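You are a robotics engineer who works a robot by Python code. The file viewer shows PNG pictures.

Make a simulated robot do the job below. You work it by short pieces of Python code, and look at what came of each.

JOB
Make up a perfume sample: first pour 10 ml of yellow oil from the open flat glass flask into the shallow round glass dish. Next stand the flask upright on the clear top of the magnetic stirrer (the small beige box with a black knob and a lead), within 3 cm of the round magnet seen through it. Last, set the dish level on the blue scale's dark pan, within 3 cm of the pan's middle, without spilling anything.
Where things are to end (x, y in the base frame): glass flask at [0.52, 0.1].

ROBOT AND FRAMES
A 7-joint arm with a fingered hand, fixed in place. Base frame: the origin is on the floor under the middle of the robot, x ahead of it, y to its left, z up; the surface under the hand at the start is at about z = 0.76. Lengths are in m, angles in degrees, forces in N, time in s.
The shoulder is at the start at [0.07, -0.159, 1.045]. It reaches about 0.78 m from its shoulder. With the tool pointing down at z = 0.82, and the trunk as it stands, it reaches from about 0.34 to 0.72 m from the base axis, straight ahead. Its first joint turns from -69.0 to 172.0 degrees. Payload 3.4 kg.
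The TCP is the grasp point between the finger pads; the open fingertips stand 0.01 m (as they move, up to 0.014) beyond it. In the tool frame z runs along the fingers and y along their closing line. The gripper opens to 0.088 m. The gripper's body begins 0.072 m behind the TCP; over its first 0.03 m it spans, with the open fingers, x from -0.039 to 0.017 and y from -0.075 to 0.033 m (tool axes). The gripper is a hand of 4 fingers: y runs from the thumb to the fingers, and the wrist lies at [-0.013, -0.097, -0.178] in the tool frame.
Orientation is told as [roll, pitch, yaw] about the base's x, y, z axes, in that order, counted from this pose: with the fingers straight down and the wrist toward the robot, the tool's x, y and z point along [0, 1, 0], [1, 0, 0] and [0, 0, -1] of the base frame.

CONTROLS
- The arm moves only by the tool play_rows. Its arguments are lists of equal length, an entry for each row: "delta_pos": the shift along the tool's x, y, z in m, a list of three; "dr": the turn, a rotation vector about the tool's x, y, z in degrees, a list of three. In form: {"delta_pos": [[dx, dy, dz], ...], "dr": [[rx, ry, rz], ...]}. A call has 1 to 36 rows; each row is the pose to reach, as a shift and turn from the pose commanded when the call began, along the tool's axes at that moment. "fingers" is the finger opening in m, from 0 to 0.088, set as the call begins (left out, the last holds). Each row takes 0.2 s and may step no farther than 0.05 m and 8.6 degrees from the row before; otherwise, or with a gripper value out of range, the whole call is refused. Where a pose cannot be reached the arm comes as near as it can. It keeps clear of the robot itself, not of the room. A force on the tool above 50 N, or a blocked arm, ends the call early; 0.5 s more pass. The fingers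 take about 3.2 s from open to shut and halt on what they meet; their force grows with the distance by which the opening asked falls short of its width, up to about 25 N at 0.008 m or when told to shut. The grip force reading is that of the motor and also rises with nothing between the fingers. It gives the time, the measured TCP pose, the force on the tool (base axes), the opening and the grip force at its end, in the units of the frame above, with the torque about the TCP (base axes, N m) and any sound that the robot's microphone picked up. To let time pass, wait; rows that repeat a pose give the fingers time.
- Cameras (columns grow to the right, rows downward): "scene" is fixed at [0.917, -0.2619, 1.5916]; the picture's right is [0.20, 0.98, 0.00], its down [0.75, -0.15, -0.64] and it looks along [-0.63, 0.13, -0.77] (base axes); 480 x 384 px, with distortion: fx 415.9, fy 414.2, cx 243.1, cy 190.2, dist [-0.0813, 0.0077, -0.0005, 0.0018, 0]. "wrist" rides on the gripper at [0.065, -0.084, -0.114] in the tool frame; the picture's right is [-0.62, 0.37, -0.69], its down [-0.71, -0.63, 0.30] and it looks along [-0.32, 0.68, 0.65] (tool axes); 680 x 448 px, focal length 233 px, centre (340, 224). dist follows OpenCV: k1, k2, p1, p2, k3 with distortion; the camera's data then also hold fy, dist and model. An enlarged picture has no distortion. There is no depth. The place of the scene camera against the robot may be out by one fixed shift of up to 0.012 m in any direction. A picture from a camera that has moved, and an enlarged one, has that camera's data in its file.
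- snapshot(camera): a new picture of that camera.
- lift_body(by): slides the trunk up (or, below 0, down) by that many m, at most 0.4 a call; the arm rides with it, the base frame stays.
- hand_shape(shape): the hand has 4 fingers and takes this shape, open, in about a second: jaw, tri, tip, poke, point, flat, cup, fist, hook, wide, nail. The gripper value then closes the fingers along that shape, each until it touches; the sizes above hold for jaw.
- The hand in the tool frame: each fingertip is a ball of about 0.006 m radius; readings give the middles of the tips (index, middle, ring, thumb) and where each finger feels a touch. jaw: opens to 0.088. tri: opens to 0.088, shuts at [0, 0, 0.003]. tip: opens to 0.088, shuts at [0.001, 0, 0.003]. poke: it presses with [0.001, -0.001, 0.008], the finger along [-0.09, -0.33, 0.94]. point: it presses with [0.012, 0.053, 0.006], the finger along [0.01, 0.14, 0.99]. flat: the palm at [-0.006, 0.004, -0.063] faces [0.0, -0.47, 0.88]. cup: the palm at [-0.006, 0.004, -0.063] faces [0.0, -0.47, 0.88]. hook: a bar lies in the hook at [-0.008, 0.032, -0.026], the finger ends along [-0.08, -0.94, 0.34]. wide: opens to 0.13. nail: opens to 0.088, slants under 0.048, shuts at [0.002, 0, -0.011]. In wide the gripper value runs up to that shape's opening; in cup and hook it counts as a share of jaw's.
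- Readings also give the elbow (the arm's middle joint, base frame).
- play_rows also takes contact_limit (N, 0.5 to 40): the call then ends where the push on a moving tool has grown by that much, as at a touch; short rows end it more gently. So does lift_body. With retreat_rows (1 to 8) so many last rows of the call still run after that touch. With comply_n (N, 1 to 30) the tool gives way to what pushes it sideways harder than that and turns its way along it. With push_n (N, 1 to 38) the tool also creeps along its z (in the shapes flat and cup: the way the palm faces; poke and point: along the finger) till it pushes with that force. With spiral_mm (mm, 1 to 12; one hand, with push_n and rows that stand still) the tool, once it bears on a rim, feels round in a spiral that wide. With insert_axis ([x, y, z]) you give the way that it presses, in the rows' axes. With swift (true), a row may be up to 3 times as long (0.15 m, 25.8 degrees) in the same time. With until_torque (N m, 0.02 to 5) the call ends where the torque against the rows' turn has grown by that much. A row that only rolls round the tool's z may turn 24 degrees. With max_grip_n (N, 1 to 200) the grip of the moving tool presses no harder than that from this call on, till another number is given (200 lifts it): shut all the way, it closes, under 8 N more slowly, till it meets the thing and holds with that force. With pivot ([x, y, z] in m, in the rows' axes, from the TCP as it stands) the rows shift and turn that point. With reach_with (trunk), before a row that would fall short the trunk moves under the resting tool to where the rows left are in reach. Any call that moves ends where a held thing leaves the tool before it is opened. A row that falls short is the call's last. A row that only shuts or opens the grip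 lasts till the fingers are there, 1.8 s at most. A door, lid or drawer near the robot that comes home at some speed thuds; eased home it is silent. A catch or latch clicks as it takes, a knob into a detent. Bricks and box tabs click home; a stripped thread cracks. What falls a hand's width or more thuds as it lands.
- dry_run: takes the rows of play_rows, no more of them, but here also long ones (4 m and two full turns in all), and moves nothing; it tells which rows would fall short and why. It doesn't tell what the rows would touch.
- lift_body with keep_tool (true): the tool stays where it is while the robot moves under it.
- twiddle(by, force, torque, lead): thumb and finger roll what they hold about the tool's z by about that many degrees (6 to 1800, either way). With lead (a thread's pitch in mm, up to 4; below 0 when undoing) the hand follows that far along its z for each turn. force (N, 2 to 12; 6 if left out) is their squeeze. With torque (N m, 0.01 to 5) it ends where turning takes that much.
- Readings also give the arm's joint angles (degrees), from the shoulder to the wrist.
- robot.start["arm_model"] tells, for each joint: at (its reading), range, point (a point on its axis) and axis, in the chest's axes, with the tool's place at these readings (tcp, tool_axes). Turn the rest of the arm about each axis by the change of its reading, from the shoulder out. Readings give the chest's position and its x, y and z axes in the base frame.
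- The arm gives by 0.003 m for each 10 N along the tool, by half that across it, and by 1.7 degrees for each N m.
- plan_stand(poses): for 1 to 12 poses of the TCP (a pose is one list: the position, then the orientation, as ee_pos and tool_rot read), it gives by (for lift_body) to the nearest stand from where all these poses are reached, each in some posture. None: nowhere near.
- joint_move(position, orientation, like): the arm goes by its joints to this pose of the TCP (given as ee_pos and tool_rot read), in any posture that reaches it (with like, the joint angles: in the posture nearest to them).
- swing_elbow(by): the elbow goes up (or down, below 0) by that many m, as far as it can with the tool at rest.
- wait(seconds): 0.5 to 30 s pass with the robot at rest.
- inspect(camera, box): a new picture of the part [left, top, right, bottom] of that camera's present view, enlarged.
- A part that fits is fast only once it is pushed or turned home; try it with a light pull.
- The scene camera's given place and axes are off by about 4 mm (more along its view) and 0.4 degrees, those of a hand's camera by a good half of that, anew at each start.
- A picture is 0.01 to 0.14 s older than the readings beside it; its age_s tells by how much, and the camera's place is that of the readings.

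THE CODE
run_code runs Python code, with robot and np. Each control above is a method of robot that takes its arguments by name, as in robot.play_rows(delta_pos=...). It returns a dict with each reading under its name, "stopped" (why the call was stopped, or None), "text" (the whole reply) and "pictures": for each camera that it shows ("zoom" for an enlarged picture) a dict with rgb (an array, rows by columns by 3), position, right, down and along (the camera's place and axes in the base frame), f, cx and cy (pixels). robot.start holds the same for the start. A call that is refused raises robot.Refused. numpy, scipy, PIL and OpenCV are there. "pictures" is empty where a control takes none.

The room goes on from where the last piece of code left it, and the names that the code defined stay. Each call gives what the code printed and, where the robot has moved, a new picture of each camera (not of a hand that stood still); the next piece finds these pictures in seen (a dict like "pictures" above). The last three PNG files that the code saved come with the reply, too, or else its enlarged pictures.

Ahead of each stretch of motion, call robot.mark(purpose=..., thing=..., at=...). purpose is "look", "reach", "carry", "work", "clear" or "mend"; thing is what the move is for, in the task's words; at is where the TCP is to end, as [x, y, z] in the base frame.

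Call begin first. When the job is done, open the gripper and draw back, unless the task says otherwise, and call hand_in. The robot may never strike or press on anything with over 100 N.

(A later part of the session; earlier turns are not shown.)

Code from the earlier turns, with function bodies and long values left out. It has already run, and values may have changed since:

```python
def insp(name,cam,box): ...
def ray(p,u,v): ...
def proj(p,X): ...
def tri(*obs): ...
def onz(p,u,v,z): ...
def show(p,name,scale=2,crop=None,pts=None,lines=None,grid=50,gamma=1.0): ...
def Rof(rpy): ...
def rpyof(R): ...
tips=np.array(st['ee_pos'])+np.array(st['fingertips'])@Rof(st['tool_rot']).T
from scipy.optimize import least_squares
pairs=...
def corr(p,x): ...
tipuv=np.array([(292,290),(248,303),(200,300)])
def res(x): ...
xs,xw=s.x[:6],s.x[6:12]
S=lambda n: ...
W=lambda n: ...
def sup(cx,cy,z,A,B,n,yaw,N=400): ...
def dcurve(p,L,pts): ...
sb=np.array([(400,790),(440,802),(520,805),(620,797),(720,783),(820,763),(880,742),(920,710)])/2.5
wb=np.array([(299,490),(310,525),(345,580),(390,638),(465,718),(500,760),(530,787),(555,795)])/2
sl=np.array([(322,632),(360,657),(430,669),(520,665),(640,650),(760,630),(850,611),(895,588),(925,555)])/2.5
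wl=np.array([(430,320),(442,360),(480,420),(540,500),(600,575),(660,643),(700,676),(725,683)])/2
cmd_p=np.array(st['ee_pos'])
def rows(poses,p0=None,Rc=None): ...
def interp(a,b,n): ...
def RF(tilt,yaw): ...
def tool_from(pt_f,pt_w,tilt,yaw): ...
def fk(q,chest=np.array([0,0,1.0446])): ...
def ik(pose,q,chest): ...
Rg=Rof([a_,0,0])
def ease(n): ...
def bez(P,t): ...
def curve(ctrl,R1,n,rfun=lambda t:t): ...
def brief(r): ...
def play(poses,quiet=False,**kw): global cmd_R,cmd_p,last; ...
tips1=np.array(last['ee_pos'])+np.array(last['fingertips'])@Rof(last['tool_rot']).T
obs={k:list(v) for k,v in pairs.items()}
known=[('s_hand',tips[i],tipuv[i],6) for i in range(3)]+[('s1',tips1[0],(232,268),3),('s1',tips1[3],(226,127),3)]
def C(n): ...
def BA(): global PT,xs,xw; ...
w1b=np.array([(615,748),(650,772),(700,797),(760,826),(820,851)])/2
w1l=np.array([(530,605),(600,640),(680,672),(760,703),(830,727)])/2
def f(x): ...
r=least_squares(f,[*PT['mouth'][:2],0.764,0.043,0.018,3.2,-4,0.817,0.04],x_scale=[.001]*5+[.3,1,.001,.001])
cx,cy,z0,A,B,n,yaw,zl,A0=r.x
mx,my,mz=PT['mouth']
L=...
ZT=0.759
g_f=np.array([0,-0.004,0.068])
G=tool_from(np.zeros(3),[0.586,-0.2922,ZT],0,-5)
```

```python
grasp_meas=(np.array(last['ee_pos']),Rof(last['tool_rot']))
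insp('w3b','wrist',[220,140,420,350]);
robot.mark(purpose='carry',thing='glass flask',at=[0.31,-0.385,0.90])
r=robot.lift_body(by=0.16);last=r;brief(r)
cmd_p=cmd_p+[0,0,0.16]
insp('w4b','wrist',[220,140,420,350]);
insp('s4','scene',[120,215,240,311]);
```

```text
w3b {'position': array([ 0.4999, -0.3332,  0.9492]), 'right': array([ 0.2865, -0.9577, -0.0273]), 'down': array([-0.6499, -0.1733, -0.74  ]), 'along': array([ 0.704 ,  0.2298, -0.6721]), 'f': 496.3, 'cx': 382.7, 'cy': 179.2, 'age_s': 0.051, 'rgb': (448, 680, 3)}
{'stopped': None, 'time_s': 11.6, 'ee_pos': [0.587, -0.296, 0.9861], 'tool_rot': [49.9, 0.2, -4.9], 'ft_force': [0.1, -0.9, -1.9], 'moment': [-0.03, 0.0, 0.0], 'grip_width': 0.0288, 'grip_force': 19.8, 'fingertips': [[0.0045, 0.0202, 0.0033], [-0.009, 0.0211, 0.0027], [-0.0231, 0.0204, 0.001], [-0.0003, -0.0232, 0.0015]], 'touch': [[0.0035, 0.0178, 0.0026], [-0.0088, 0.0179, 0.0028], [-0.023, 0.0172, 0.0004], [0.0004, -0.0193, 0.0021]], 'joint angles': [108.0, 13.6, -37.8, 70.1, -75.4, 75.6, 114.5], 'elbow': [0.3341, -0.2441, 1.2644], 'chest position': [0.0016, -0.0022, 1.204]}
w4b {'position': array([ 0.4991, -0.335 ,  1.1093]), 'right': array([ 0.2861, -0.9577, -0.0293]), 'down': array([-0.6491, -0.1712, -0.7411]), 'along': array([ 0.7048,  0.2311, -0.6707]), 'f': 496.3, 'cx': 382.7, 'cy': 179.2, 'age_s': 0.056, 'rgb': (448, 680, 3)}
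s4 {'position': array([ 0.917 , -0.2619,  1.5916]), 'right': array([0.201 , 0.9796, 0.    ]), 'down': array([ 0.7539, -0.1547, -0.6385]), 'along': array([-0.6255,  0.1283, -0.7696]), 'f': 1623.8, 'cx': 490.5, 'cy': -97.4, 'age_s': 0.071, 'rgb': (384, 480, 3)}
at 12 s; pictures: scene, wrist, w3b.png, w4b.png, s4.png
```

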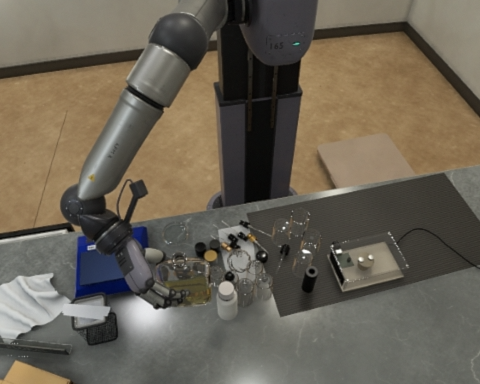

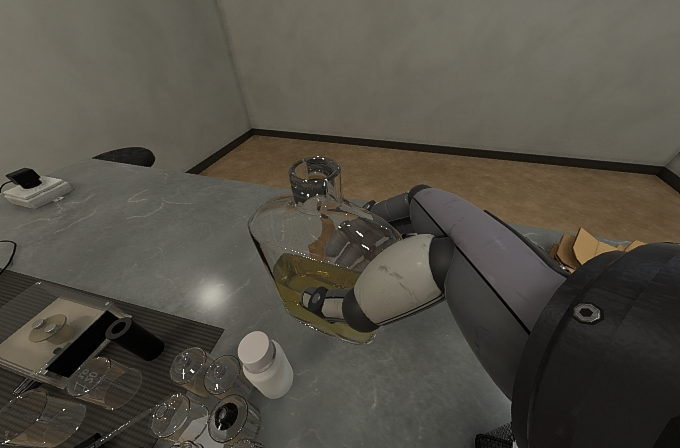

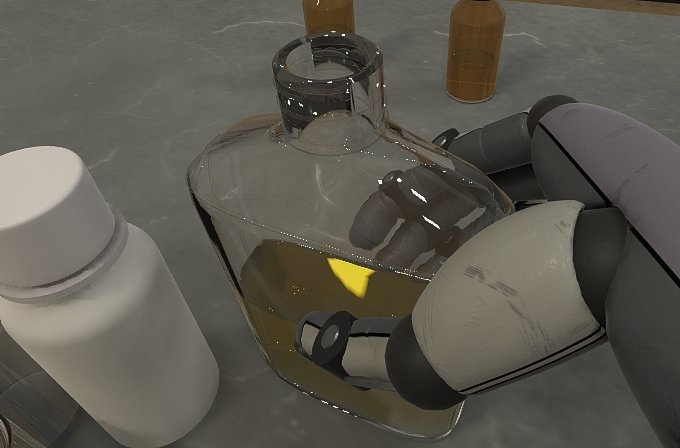

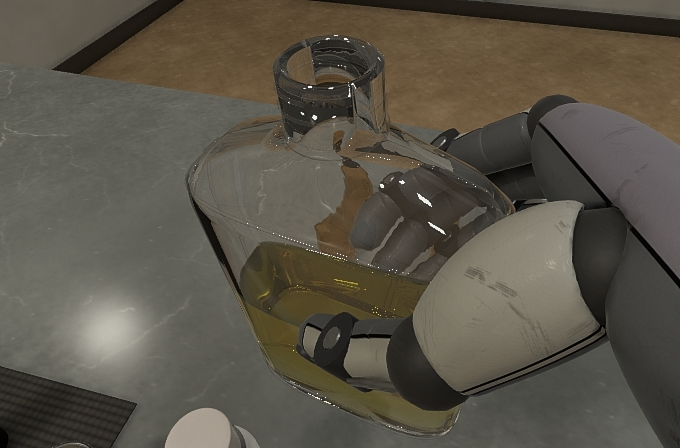

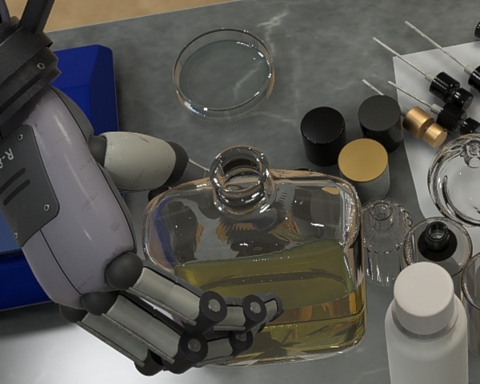

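```python
lift_meas=(np.array(last['ee_pos']),Rof(last['tool_rot']))
insp('w4_stir','wrist',[0,275,170,387]);
insp('w4_level','wrist',[255,235,385,350]);
insp('w4_mouth','wrist',[258,145,372,220]);
insp('s4_flask','scene',[140,246,220,310]);
show('w4_stir','a',2);show('w4_level','b',2,gamma=0.7);show('s4_flask','c',2.5)
```

```text
w4_stir {'position': array([ 0.4991, -0.335 ,  1.1093]), 'right': array([ 0.2861, -0.9577, -0.0293]), 'down': array([-0.6491, -0.1712, -0.7411]), 'along': array([ 0.7048,  0.2311, -0.6707]), 'f': 930.5, 'cx': 1360.0, 'cy': -204.0, 'age_s': 0.056, 'rgb': (448, 680, 3)}
w4_level {'position': array([ 0.4991, -0.335 ,  1.1093]), 'right': array([ 0.2861, -0.9577, -0.0293]), 'down': array([-0.6491, -0.1712, -0.7411]), 'along': array([ 0.7048,  0.2311, -0.6707]), 'f': 906.2, 'cx': 417.9, 'cy': -42.9, 'age_s': 0.056, 'rgb': (448, 680, 3)}
w4_mouth {'position': array([ 0.4991, -0.335 ,  1.1093]), 'right': array([ 0.2861, -0.9577, -0.0293]), 'down': array([-0.6491, -0.1712, -0.7411]), 'along': array([ 0.7048,  0.2311, -0.6707]), 'f': 1387.5, 'cx': 489.1, 'cy': 471.5, 'age_s': 0.056, 'rgb': (448, 680, 3)}
s4_flask {'position': array([ 0.917 , -0.2619,  1.5916]), 'right': array([0.201 , 0.9796, 0.    ]), 'down': array([ 0.7539, -0.1547, -0.6385]), 'along': array([-0.6255,  0.1283, -0.7696]), 'f': 2430.4, 'cx': 613.3, 'cy': -328.4, 'age_s': 0.071, 'rgb': (384, 480, 3)}
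at 12 s; pictures: a.png, b.png, c.png
```

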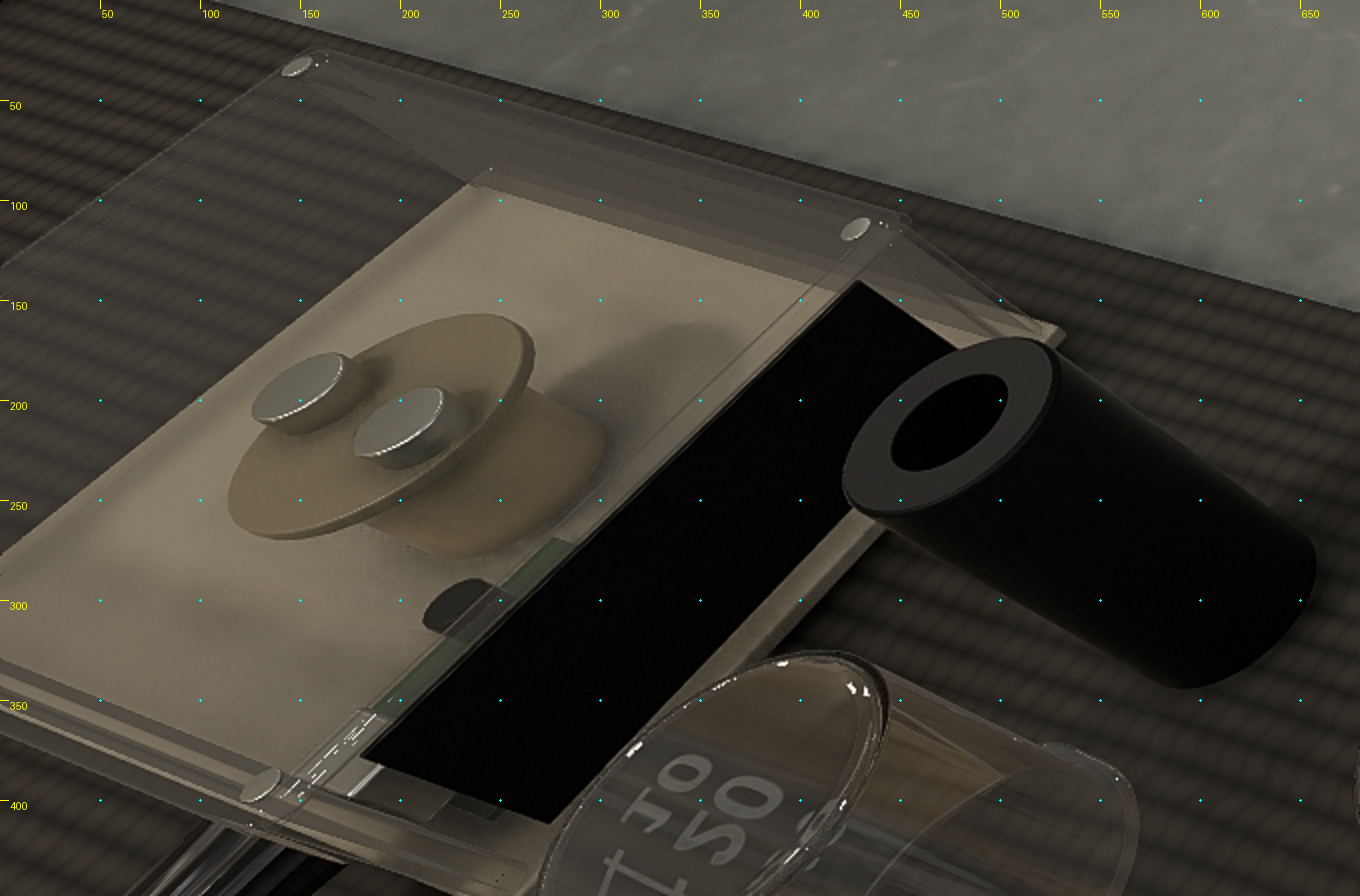

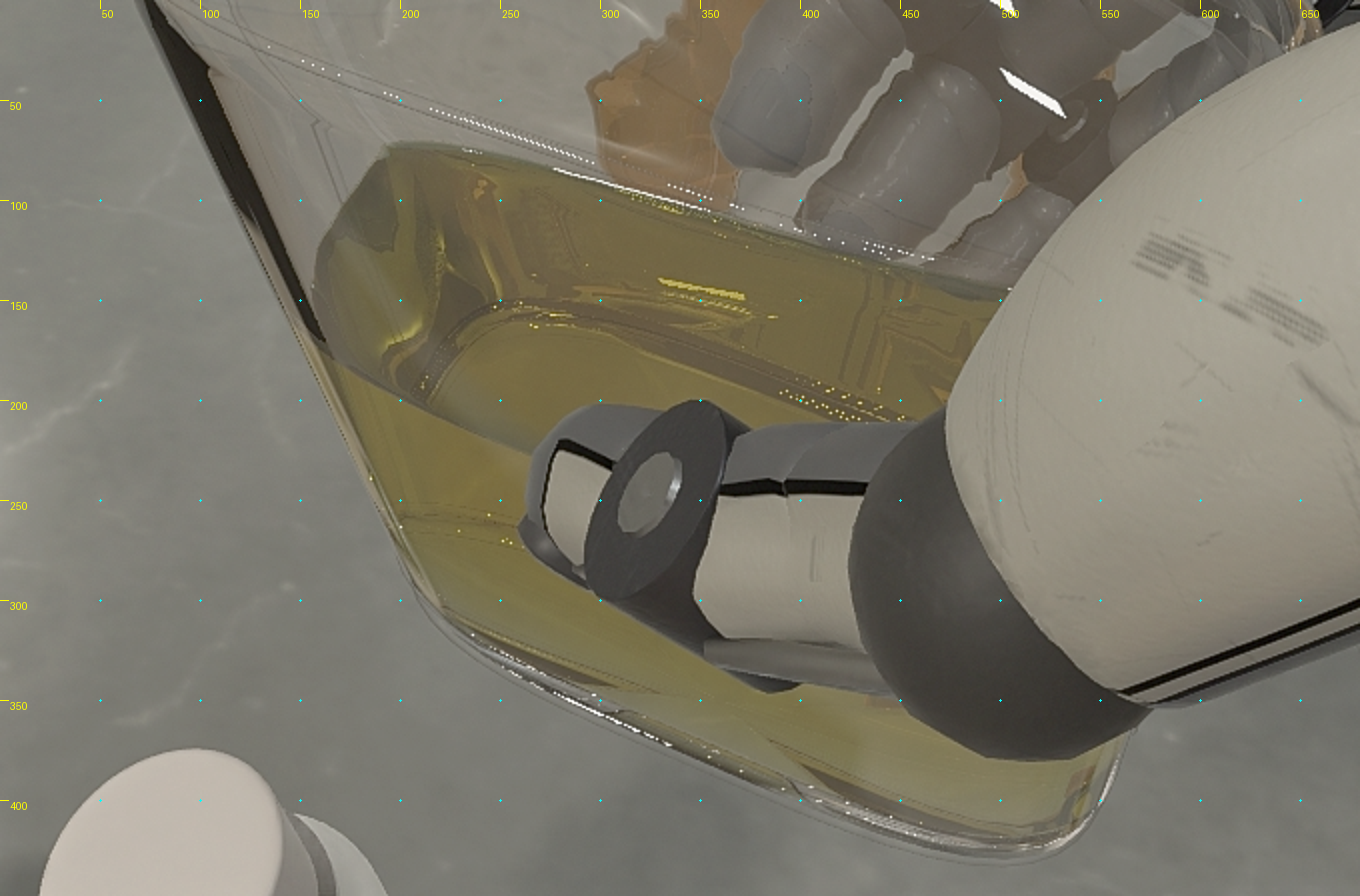

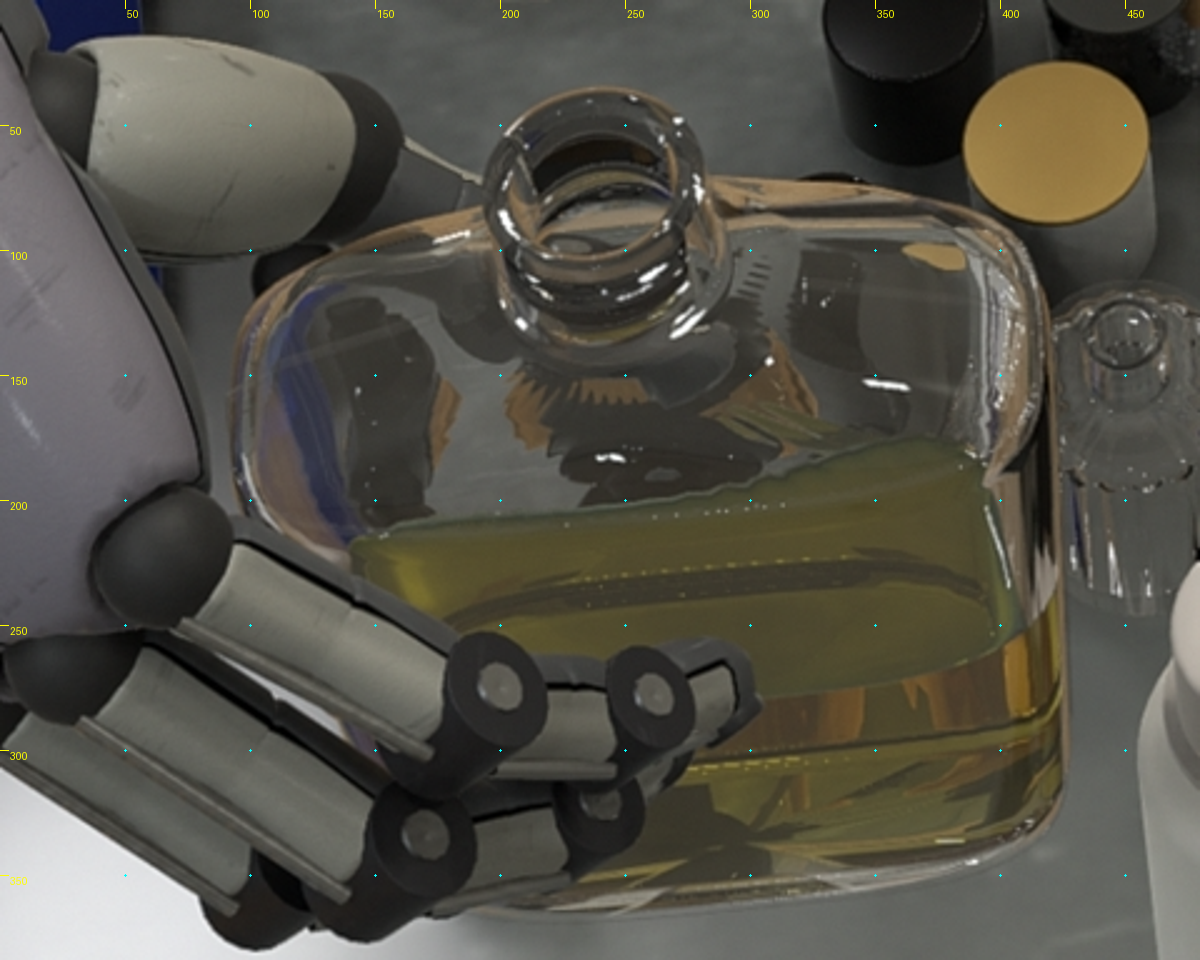

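```python
obs['screw'].append(('w4_stir',130.5,392.5));obs['screw4'].append(('w4_stir',427.5,114.5));obs['tube'].append(('w4_stir',475,211))
obs['screw3']=[('s_stir',414,218),('w4_stir',148.5,33)];obs['sc'].append(('w4_stir',532,164))
obs['m1']=[('s_stir',195.5,186.5),('w4_stir',199,211)];obs['m2']=[('s_stir',242,176),('w4_stir',149,194)]
obs['mouth4']=[('s4_flask',238,72),('w4b',327,64)]
BA()
# cavity model
hs=np.array([0.004,0.007,0.024,0.0575,0.095,0.101,0.108,0.114,0.119,0.122,0.138])
Ai=np.array([0.034,0.037,0.039,0.0403,0.042,0.0405,0.033,0.021,0.0105,0.0088,0.0088])
Bi=np.array([0.012,0.0145,0.0157,0.0162,0.0168,0.016,0.0142,0.0118,0.0095,0.0088,0.0088])
ni=np.array([3.4,3.4,3.4,3.4,3.4,3.3,3.0,2.5,2,2,2])
rng=np.random.default_rng(0);N=1500000
Pp=rng.uniform([-.018,-.043,0.004],[.018,.043,.138],(N,3));dv=0.036*0.086*0.134/N*1e6
ii=lambda a:np.interp(Pp[:,2],hs,a)
cav=Pp[(np.abs(Pp[:,0])/ii(Bi))**ii(ni)+(np.abs(Pp[:,1])/ii(Ai))**ii(ni)<1]
print('capacity',len(cav)*dv,'fill',(cav[:,2]<0.0575).sum()*dv,'area',((cav[:,2]<0.058)&(cav[:,2]>0.053)).sum()*dv/5)
lip_f=np.array([0,0.0088,0.138])
def hold(t,head=0):
    up=RF(t,0).T@[0,0,1];return (cav@up<lip_f@up+head).sum()*dv
for t in range(66,90,2): print(t,round(hold(t),1),round(hold(t,0.001),1))
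d=PT['dish']
show(C('w_dish'),'a',3,crop=(120,90,470,380),gamma=.7,lines=[sup(*d,0.0305,0.0305,2,0,120),sup(d[0],d[1],ZT,0.0305,0.0305,2,0,120)])
show(C('s_dish'),'b',5,crop=(110,110,320,290),gamma=.7,lines=[sup(*d,0.0305,0.0305,2,0,120),sup(d[0],d[1],ZT,0.0305,0.0305,2,0,120)])
show(C('w_scale'),'c',3,crop=(0,30,400,330),gamma=.6)
```

```text
[-0.0039 -0.0072 -0.0147] [0.1233 0.3109 0.1751] [-0.0022  0.0033 -0.0006] [-0.0259  0.1442 -0.1579] 17.76238186700504
mouth [ 0.5856 -0.2917  0.8967] [0.0011 0.0008 0.0009] [[1.1, -0.5], [0.8, 0.3], [0.3, 0.2]]
cap [ 0.5541 -0.2213  0.8698] [0.0011 0.0009 0.0009] [[-0.7, 0.9], [-0.2, -0.0], [-0.4, -0.1]]
dish [ 0.3359 -0.3093  0.772 ] [0.0012 0.0011 0.0015] [[0.7, -0.1], [0.3, 0.3]]
p1 [ 0.3737 -0.4027  0.8078] [0.0012 0.0011 0.0016] [[-1.6, -0.0], [-1.2, -1.1]]
p2 [ 0.4565 -0.4029  0.8076] [0.0012 0.0011 0.0015] [[0.8, 0.0], [0.7, 0.7]]
p3 [ 0.4567 -0.5232  0.8091] [0.0012 0.0011 0.0017] [[-1.2, -0.3], [-1.4, -1.1]]
p4 [ 0.3751 -0.5226  0.8082] [0.0012 0.0012 0.0017] [[1.3, 0.4], [1.2, 1.0]]
tare [ 0.3619 -0.4994  0.806 ] [0.0012 0.0012 0.0017] [[0.1, 0.0], [0.1, 0.1]]
sw [ 0.362  -0.4479  0.8084] [0.0012 0.0011 0.0016] [[0.2, 0.0], [0.2, 0.2]]
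drop [ 0.4728 -0.2993  0.8671] [0.0014 0.0009 0.0014] [[-0.3, 0.1], [-0.1, -0.1]]
tube [ 0.5362 -0.0374  0.8351] [0.0013 0.001  0.001 ] [[0.4, -0.7], [-0.2, 0.7], [-0.4, 0.3], [0.3, -1.0]]
pin [0.5433 0.0332 0.7786] [0.0015 0.0012 0.0014] [[-1.0, 0.9], [-0.3, -0.6]]
sc [0.5661 0.0343 0.7653] [0.0014 0.0012 0.0012] [[0.2, 3.0], [1.2, -0.4], [-1.2, 1.0], [-0.8, 0.7]]
screw [0.4723 0.0353 0.8107] [0.0013 0.0011 0.0013] [[-0.6, -0.3], [-0.4, 0.1], [0.1, -0.5]]
screw4 [0.5609 0.0387 0.8109] [0.0014 0.0013 0.0013] [[0.2, -0.5], [-0.3, 0.6], [0.6, -0.6]]
screw3 [0.556  0.1794 0.8111] [0.0015 0.0017 0.0017] [[0.2, -0.6], [0.3, 0.0]]
m1 [0.5145 0.0906 0.8017] [0.0014 0.0016 0.0016] [[0.3, -0.9], [0.4, 0.0]]
m2 [0.5137 0.1146 0.8018] [0.0015 0.0016 0.0016] [[0.3, -1.0], [0.5, 0.0]]
mouth4 [ 0.5826 -0.2938  1.0551] [0.0013 0.0007 0.001 ] [[-0.6, 0.4], [-0.6, -0.0]]
capacity 252.90413673599994 fill 117.07074873599998 area 2.3599676927999997
66 206.2 209.2
68 199.0 202.3
70 190.7 194.3
72 181.3 185.1
74 171.3 175.2
76 161.2 165.1
78 151.2 155.1
80 141.3 145.1
82 131.4 135.2
84 121.6 125.4
86 111.8 115.6
88 102.1 105.9
at 12 s; pictures: a.png, b.png, c.png
```

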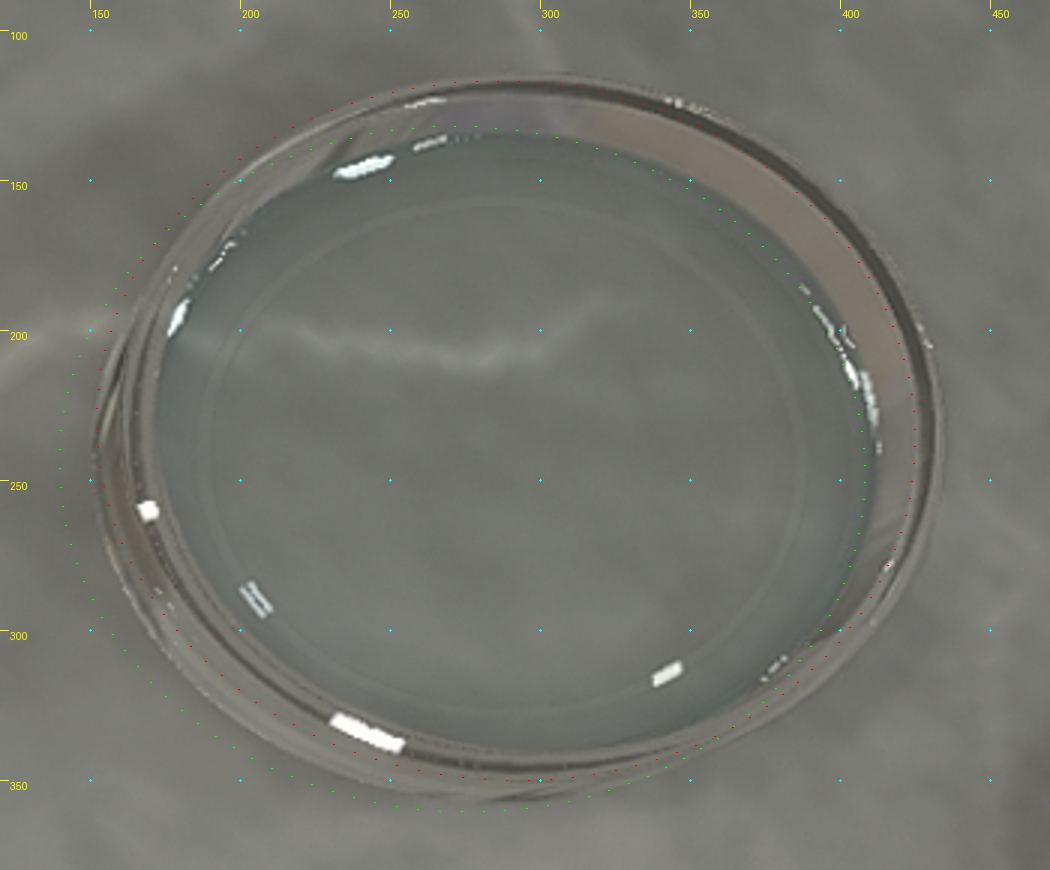

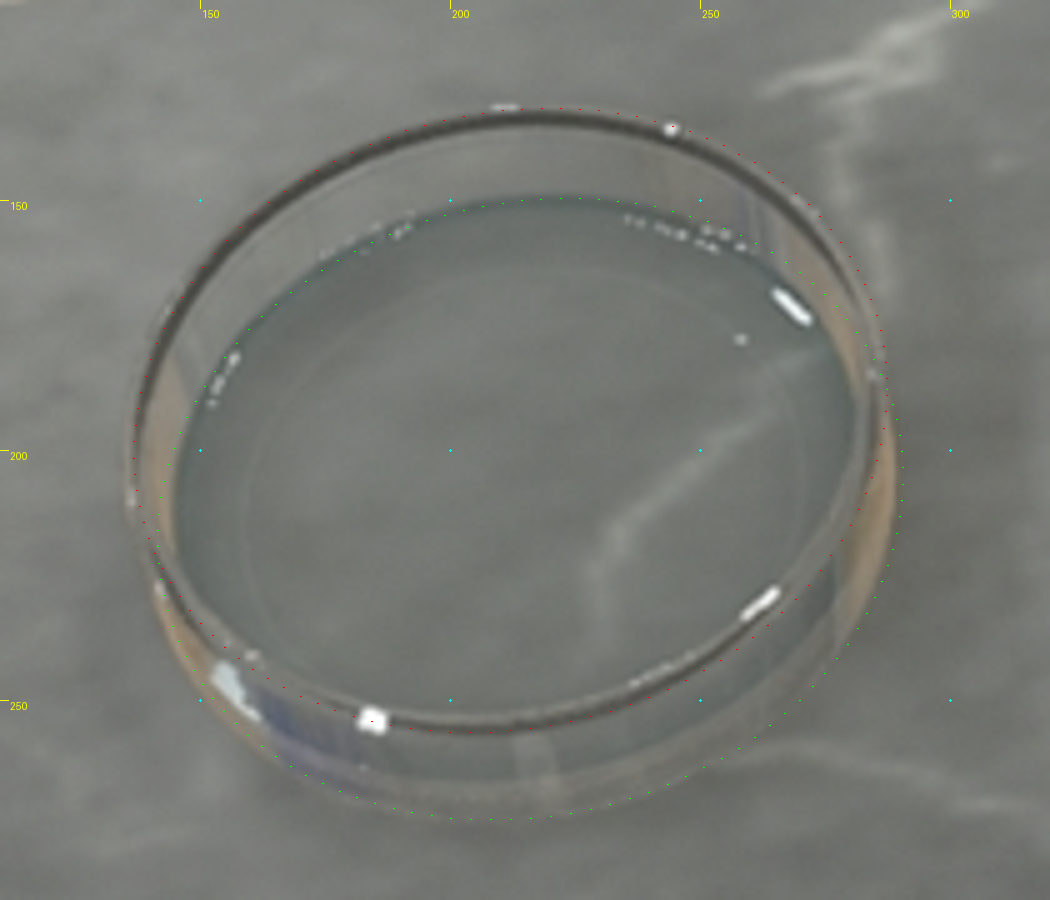

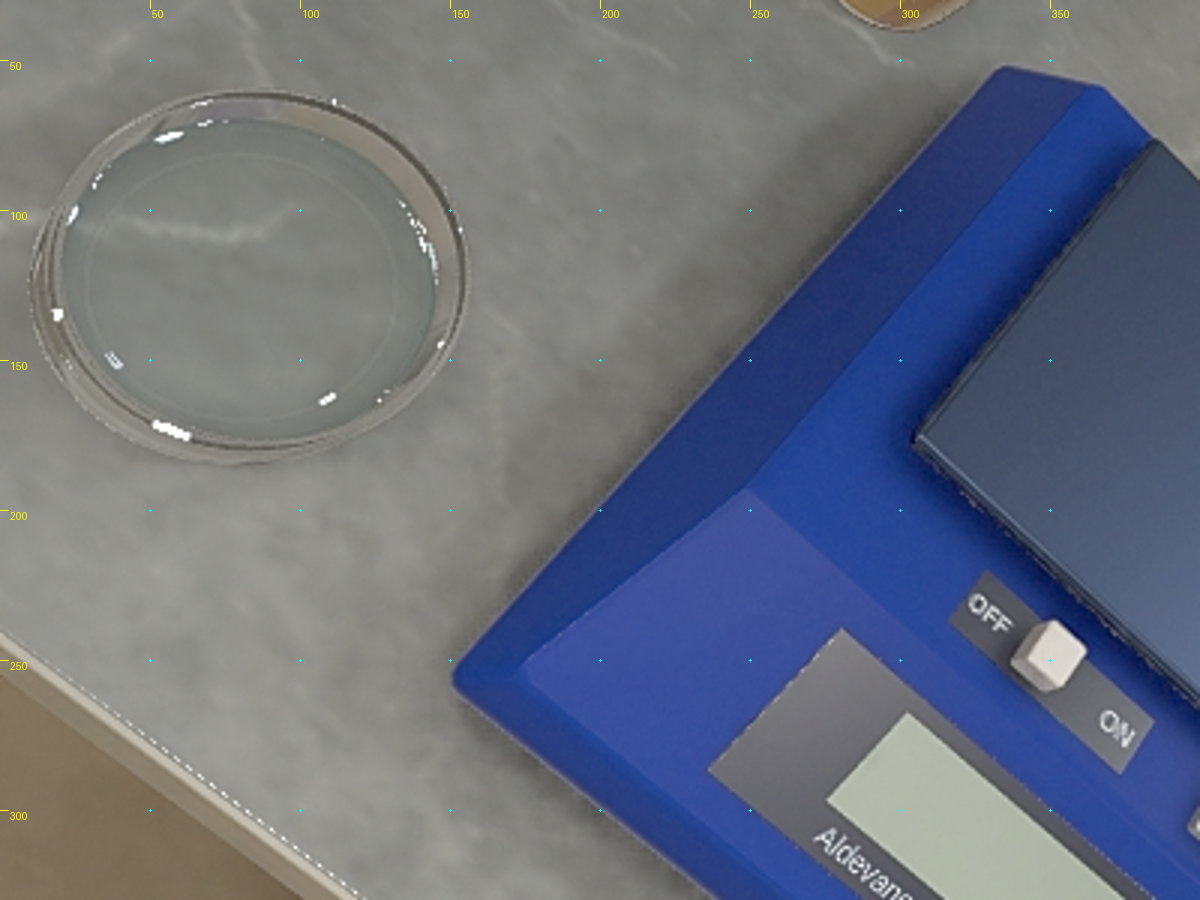

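```python
print(tri((C('s_scale'),363,94),(C('w_scale'),250,193)),tri((C('s_scale'),366,53),(C('w_scale'),174,253)))
dish=np.array([0.3362,-0.3095,0.772])
ho=np.array([0,0.004,0.024,0.0575,0.08,0.097,0.104,0.111,0.117,0.121,0.138])
Ao=np.array([0.038,0.040,0.0415,0.043,0.044,0.045,0.043,0.035,0.023,0.012,0.0115]);Bo=np.array([0.016,0.0175,0.0185,0.019,0.019,0.0195,0.0185,0.017,0.0145,0.012,0.0115])
hh=np.linspace(0,0.138,36)
outer=np.vstack([sup(0,0,h,np.interp(h,ho,Ao),np.interp(h,ho,Bo),3.4 if h<0.11 else 2.2,0,40) for h in hh])
gx,gy=np.meshgrid(np.arange(0.26,0.47,0.004),np.arange(-0.55,-0.374,0.004))
gz=np.minimum(np.interp(gx,[0.26,0.304,0.306,0.313,0.355,0.37,0.372],[0.76,0.76,0.773,0.786,0.803,0.803,0.809]),np.interp(gy,[-0.402,-0.40,-0.387,-0.375],[0.81,0.803,0.803,0.773]))
env=[np.c_[gx.ravel(),gy.ravel(),gz.ravel()],sup(*dish,0.031,0.031,2,0,60),[[0.357,-0.443,0.809],[0.357,-0.49,0.807]]]
for x_,y_,z_,r_ in [(0.473,-0.299,0.874,0.007),(0.475,-0.345,0.874,0.007),(0.554,-0.221,0.871,0.016),(0.536,-0.037,0.836,0.016)]: env.append(sup(x_,y_,z_,r_,r_,2,0,12))
env=np.vstack(env)
from scipy.spatial import cKDTree
kd=cKDTree(env)
def flask_pts(pose,P=outer):
    F=pose[1]@Rg.T;return pose[0]+(P-g_f)@F.T
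def clear(pose):
    P=flask_pts(pose);return min(kd.query(P)[0].min(),P[:,2].min()-ZT)
g_f=np.array([0.002,-0.002,0.069])
olip_f=np.array([-0.001,0.0105,0.138])
PY=-22;head=RF(0,PY)@[0,1,0];lipxy=dish[:2]-0.006*head[:2]
for t in (50,60,65,70,75,80,84,88,92):
    for z in np.arange(0.79,0.97,0.002):
        if clear(tool_from(olip_f,[*lipxy,z],t,PY))>0.012 and clear(tool_from(olip_f,[*lipxy,z+0.01],t,PY))>0.012: print(t,round(z,3));break
def lipz(t): return np.interp(t,[50,60,70,78,95],[0.905,0.877,0.85,0.828,0.828])
def pour_pose(t): return tool_from(olip_f,[*lipxy,lipz(t)],t,PY)
P70=pour_pose(70);print(P70[0])
n=26;ts=ease(n)
ctrl=[cmd_p,[0.42,-0.31,1.0],[0.30,-0.385,1.0],[0.305,-0.388,0.93],P70[0]]
sm=lambda t:np.clip(t,0,1)**2*(3-2*np.clip(t,0,1))
carry=[(bez(ctrl,t),RF(70*t**1.4,-5+(PY+5)*t**2)@Rg) for t in ts]
for t,ps in zip(ts,carry): print(round(70*t**1.4),ps[0],flask_pts(ps,olip_f)-[*dish[:2],0],round(clear(ps),3))
print(robot.dry_run(**rows(carry+[pour_pose(t) for t in (74,78,82,86,90,94)]))['text'])
```

```text
(array([ 0.3514, -0.3863,  0.7985]), [0.0024, 0.0024]) (array([ 0.3114, -0.3832,  0.7808]), [0.0, 0.0])
50 0.908
60 0.886
65 0.874
70 0.864
75 0.854
80 0.846
84 0.84
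88 0.836
92 0.832
[ 0.3108 -0.3803  0.8381]
0 [ 0.5832 -0.2964  0.9872] [0.2451 0.0259 1.0562] 0.054
0 [ 0.5761 -0.2971  0.9877] [0.238  0.0254 1.0567] 0.053
1 [ 0.5644 -0.2983  0.9886] [0.2264 0.0246 1.0575] 0.054
1 [ 0.5487 -0.3005  0.9897] [0.2107 0.0233 1.0584] 0.055
2 [ 0.5294 -0.3036  0.9908] [0.1915 0.0214 1.0593] 0.057
4 [ 0.5072 -0.3079  0.9919] [0.1696 0.0189 1.0599] 0.049
6 [ 0.4832 -0.3135  0.9925] [0.1458 0.0156 1.0599] 0.047
8 [ 0.4581 -0.3203  0.9925] [0.1211 0.0116 1.059 ] 0.045
11 [ 0.433  -0.3281  0.9915] [0.0966 0.0071 1.0568] 0.048
14 [ 0.4088 -0.3365  0.9891] [0.0731 0.0024 1.0529] 0.063
18 [ 0.3865 -0.3451  0.9852] [ 0.0516 -0.0022  1.0469] 0.078
22 [ 0.3666 -0.3534  0.9793] [ 0.0329 -0.0063  1.0385] 0.094
27 [ 0.3498 -0.3612  0.9716] [ 0.0174 -0.0097  1.0277] 0.095
31 [ 0.3362 -0.3678  0.9619] [ 0.0053 -0.0122  1.0145] 0.083
36 [ 0.3258 -0.3733  0.9505] [-0.0033 -0.0137  0.9992] 0.074
41 [ 0.3183 -0.3774  0.9377] [-0.0088 -0.0142  0.982 ] 0.066
45 [ 0.3134 -0.3802  0.9239] [-0.0116 -0.0139  0.9636] 0.057
50 [ 0.3106 -0.3819  0.9097] [-0.0123 -0.013   0.9447] 0.047
54 [ 0.3093 -0.3826  0.8955] [-0.0116 -0.0117  0.9258] 0.038
58 [ 0.3089 -0.3827  0.8819] [-0.01   -0.0103  0.9079] 0.028
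61 [ 0.3091 -0.3823  0.8695] [-0.0081 -0.0089  0.8915] 0.02
64 [ 0.3096 -0.3818  0.8587] [-0.0061 -0.0077  0.8772] 0.014
67 [ 0.3101 -0.3812  0.8499] [-0.0045 -0.0068  0.8656] 0.009
69 [ 0.3105 -0.3807  0.8435] [-0.0033 -0.0061  0.857 ] 0.005
70 [ 0.3108 -0.3804  0.8395] [-0.0025 -0.0057  0.8518] 0.003
70 [ 0.3108 -0.3803  0.8381] [-0.0022 -0.0056  0.85  ] 0.002
every row is in reach
fingertips at the last pose, as now bent (base frame): [[0.331, -0.386, 0.84], [0.328, -0.395, 0.849], [0.325, -0.402, 0.86], [0.29, -0.372, 0.843]]
at 12 s; pictures: scene, wrist
```

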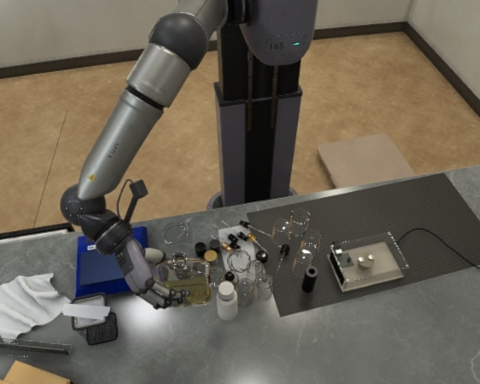

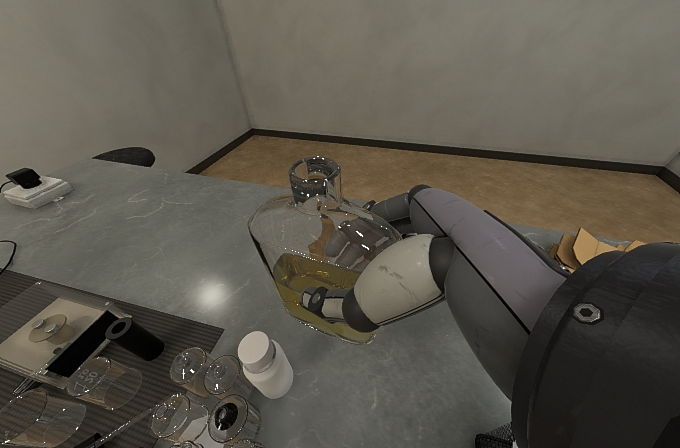

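```python
PY=-24;head=RF(0,PY)@[0,1,0];lipxy=dish[:2]-0.006*head[:2]
def lipz(t): return np.interp(t,[50,60,70,78,83,95],[0.91,0.887,0.865,0.847,0.836,0.836])
P70=pour_pose(70)
ctrl=[cmd_p,[0.42,-0.31,1.0],[0.305,-0.38,1.0],[0.305,-0.385,0.93],P70[0]]
ts=ease(28)
carry=[(bez(ctrl,t),RF(70*t**1.4,-5+(PY+5)*t**2)@Rg) for t in ts]
print([round(clear(ps),3) for ps in carry],[round(clear(pour_pose(t)),3) for t in (74,78,82,86,90)])
r=robot.dry_run(**rows(carry+[pour_pose(t) for t in (74,78,82,86,90,94)]));print(r['text'])
if 'would fall short' not in r:
    robot.mark(purpose='carry',thing='glass flask',at=P70[0].tolist())
    play(carry)
    insp('s5','scene',[100,160,220,256]);
```

```text
[np.float64(0.054), np.float64(0.053), np.float64(0.053), np.float64(0.054), np.float64(0.057), np.float64(0.052), np.float64(0.048), np.float64(0.046), np.float64(0.045), np.float64(0.051), np.float64(0.065), np.float64(0.079), np.float64(0.094), np.float64(0.096), np.float64(0.086), np.float64(0.077), np.float64(0.07), np.float64(0.063), np.float64(0.056), np.float64(0.048), np.float64(0.041), np.float64(0.034), np.float64(0.028), np.float64(0.024), np.float64(0.021), np.float64(0.018), np.float64(0.017), np.float64(0.016)] [np.float64(0.015), np.float64(0.012), np.float64(0.009), np.float64(0.012), np.float64(0.016)]
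every row is in reach
fingertips at the last pose, as now bent (base frame): [[0.329, -0.386, 0.848], [0.325, -0.394, 0.857], [0.322, -0.402, 0.868], [0.288, -0.37, 0.851]]
{'stopped': None, 'time_s': 17.5, 'ee_pos': [0.3081, -0.3793, 0.8538], 'tool_rot': [-20.2, -0.2, -23.8], 'ft_force': [-0.5, 0.7, -1.9], 'moment': [0.03, -0.05, 0.02], 'grip_width': 0.0287, 'grip_force': 20.0, 'fingertips': [[0.0043, 0.0209, 0.0023], [-0.009, 0.0211, 0.0027], [-0.0225, 0.0202, -0.0005], [0.0014, -0.023, 0.0022]], 'touch': [[0.0052, 0.0179, 0.003], [-0.0091, 0.0169, 0.0027], [-0.0231, 0.0167, 0.0001], [0.0007, -0.0197, 0.0022]], 'joint angles': [101.8, -10.5, -36.5, 133.0, -4.0, 53.6, 30.4], 'elbow': [0.3436, -0.1234, 1.241], "joints allow a turn about the tool's z of": [50.0, -230.0], 'chest position': [0.0011, -0.0011, 1.205]}
cmd [ 0.3084 -0.3793  0.8531] [-20.   0. -24.]
s5 {'position': array([ 0.917 , -0.2619,  1.5916]), 'right': array([0.201 , 0.9796, 0.    ]), 'down': array([ 0.7539, -0.1547, -0.6385]), 'along': array([-0.6255,  0.1283, -0.7696]), 'f': 1635.2, 'cx': 570.7, 'cy': 120.5, 'age_s': 0.087, 'rgb': (384, 480, 3)}
at 17 s; pictures: scene, wrist, s5.png
```

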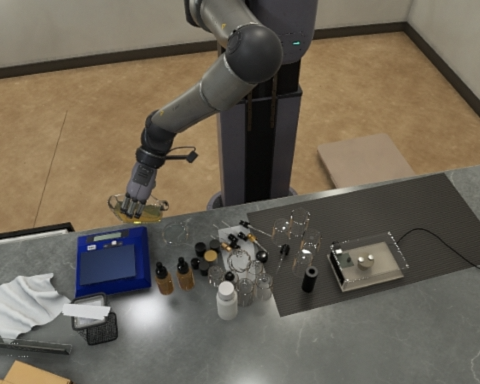

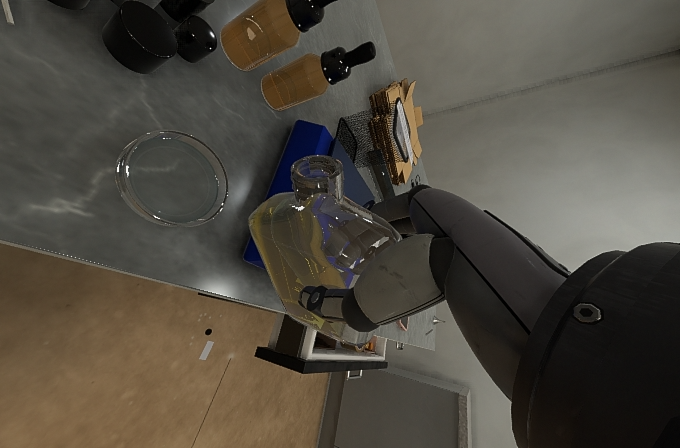

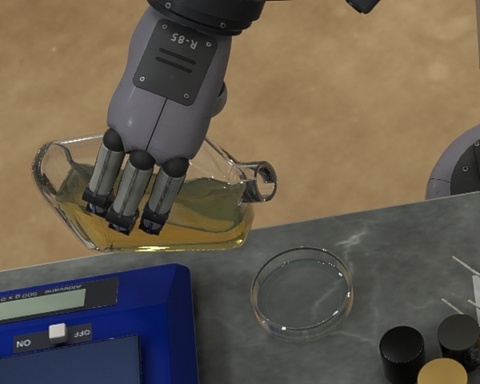

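```python
insp('w5_dish','wrist',[85,120,260,235]);
insp('w5b','wrist',[220,140,420,350]);
insp('s5b','scene',[130,190,210,254]);
Lc=lambda z,r_,c=dish:sup(c[0],c[1],z,r_,r_,2,0,160)
show(C('w5_dish'),'a',2.5,crop=(90,0,600,448),gamma=.7,lines=[Lc(0.772,0.031),Lc(ZT,0.029)])
show(C('w5b'),'b',2.5,crop=(120,0,560,448),gamma=.7)
show(C('s5b'),'c',2.5,gamma=.8)
```

```text
w5_dish {'position': array([ 0.2717, -0.2539,  0.9369]), 'right': array([ 0.1971, -0.462 ,  0.8647]), 'down': array([-0.8887, -0.4568, -0.0414]), 'along': array([ 0.4141, -0.7603, -0.5006]), 'f': 903.9, 'cx': 990.9, 'cy': 404.7, 'age_s': 0.039, 'rgb': (448, 680, 3)}
w5b {'position': array([ 0.2717, -0.2539,  0.9369]), 'right': array([ 0.1971, -0.462 ,  0.8647]), 'down': array([-0.8887, -0.4568, -0.0414]), 'along': array([ 0.4141, -0.7603, -0.5006]), 'f': 496.3, 'cx': 382.7, 'cy': 179.2, 'age_s': 0.039, 'rgb': (448, 680, 3)}
s5b {'position': array([ 0.917 , -0.2619,  1.5916]), 'right': array([0.201 , 0.9796, 0.    ]), 'down': array([ 0.7539, -0.1547, -0.6385]), 'along': array([-0.6255,  0.1283, -0.7696]), 'f': 2461.9, 'cx': 676.1, 'cy': 0.9, 'age_s': 0.087, 'rgb': (384, 480, 3)}
at 17 s; pictures: a.png, b.png, c.png
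```

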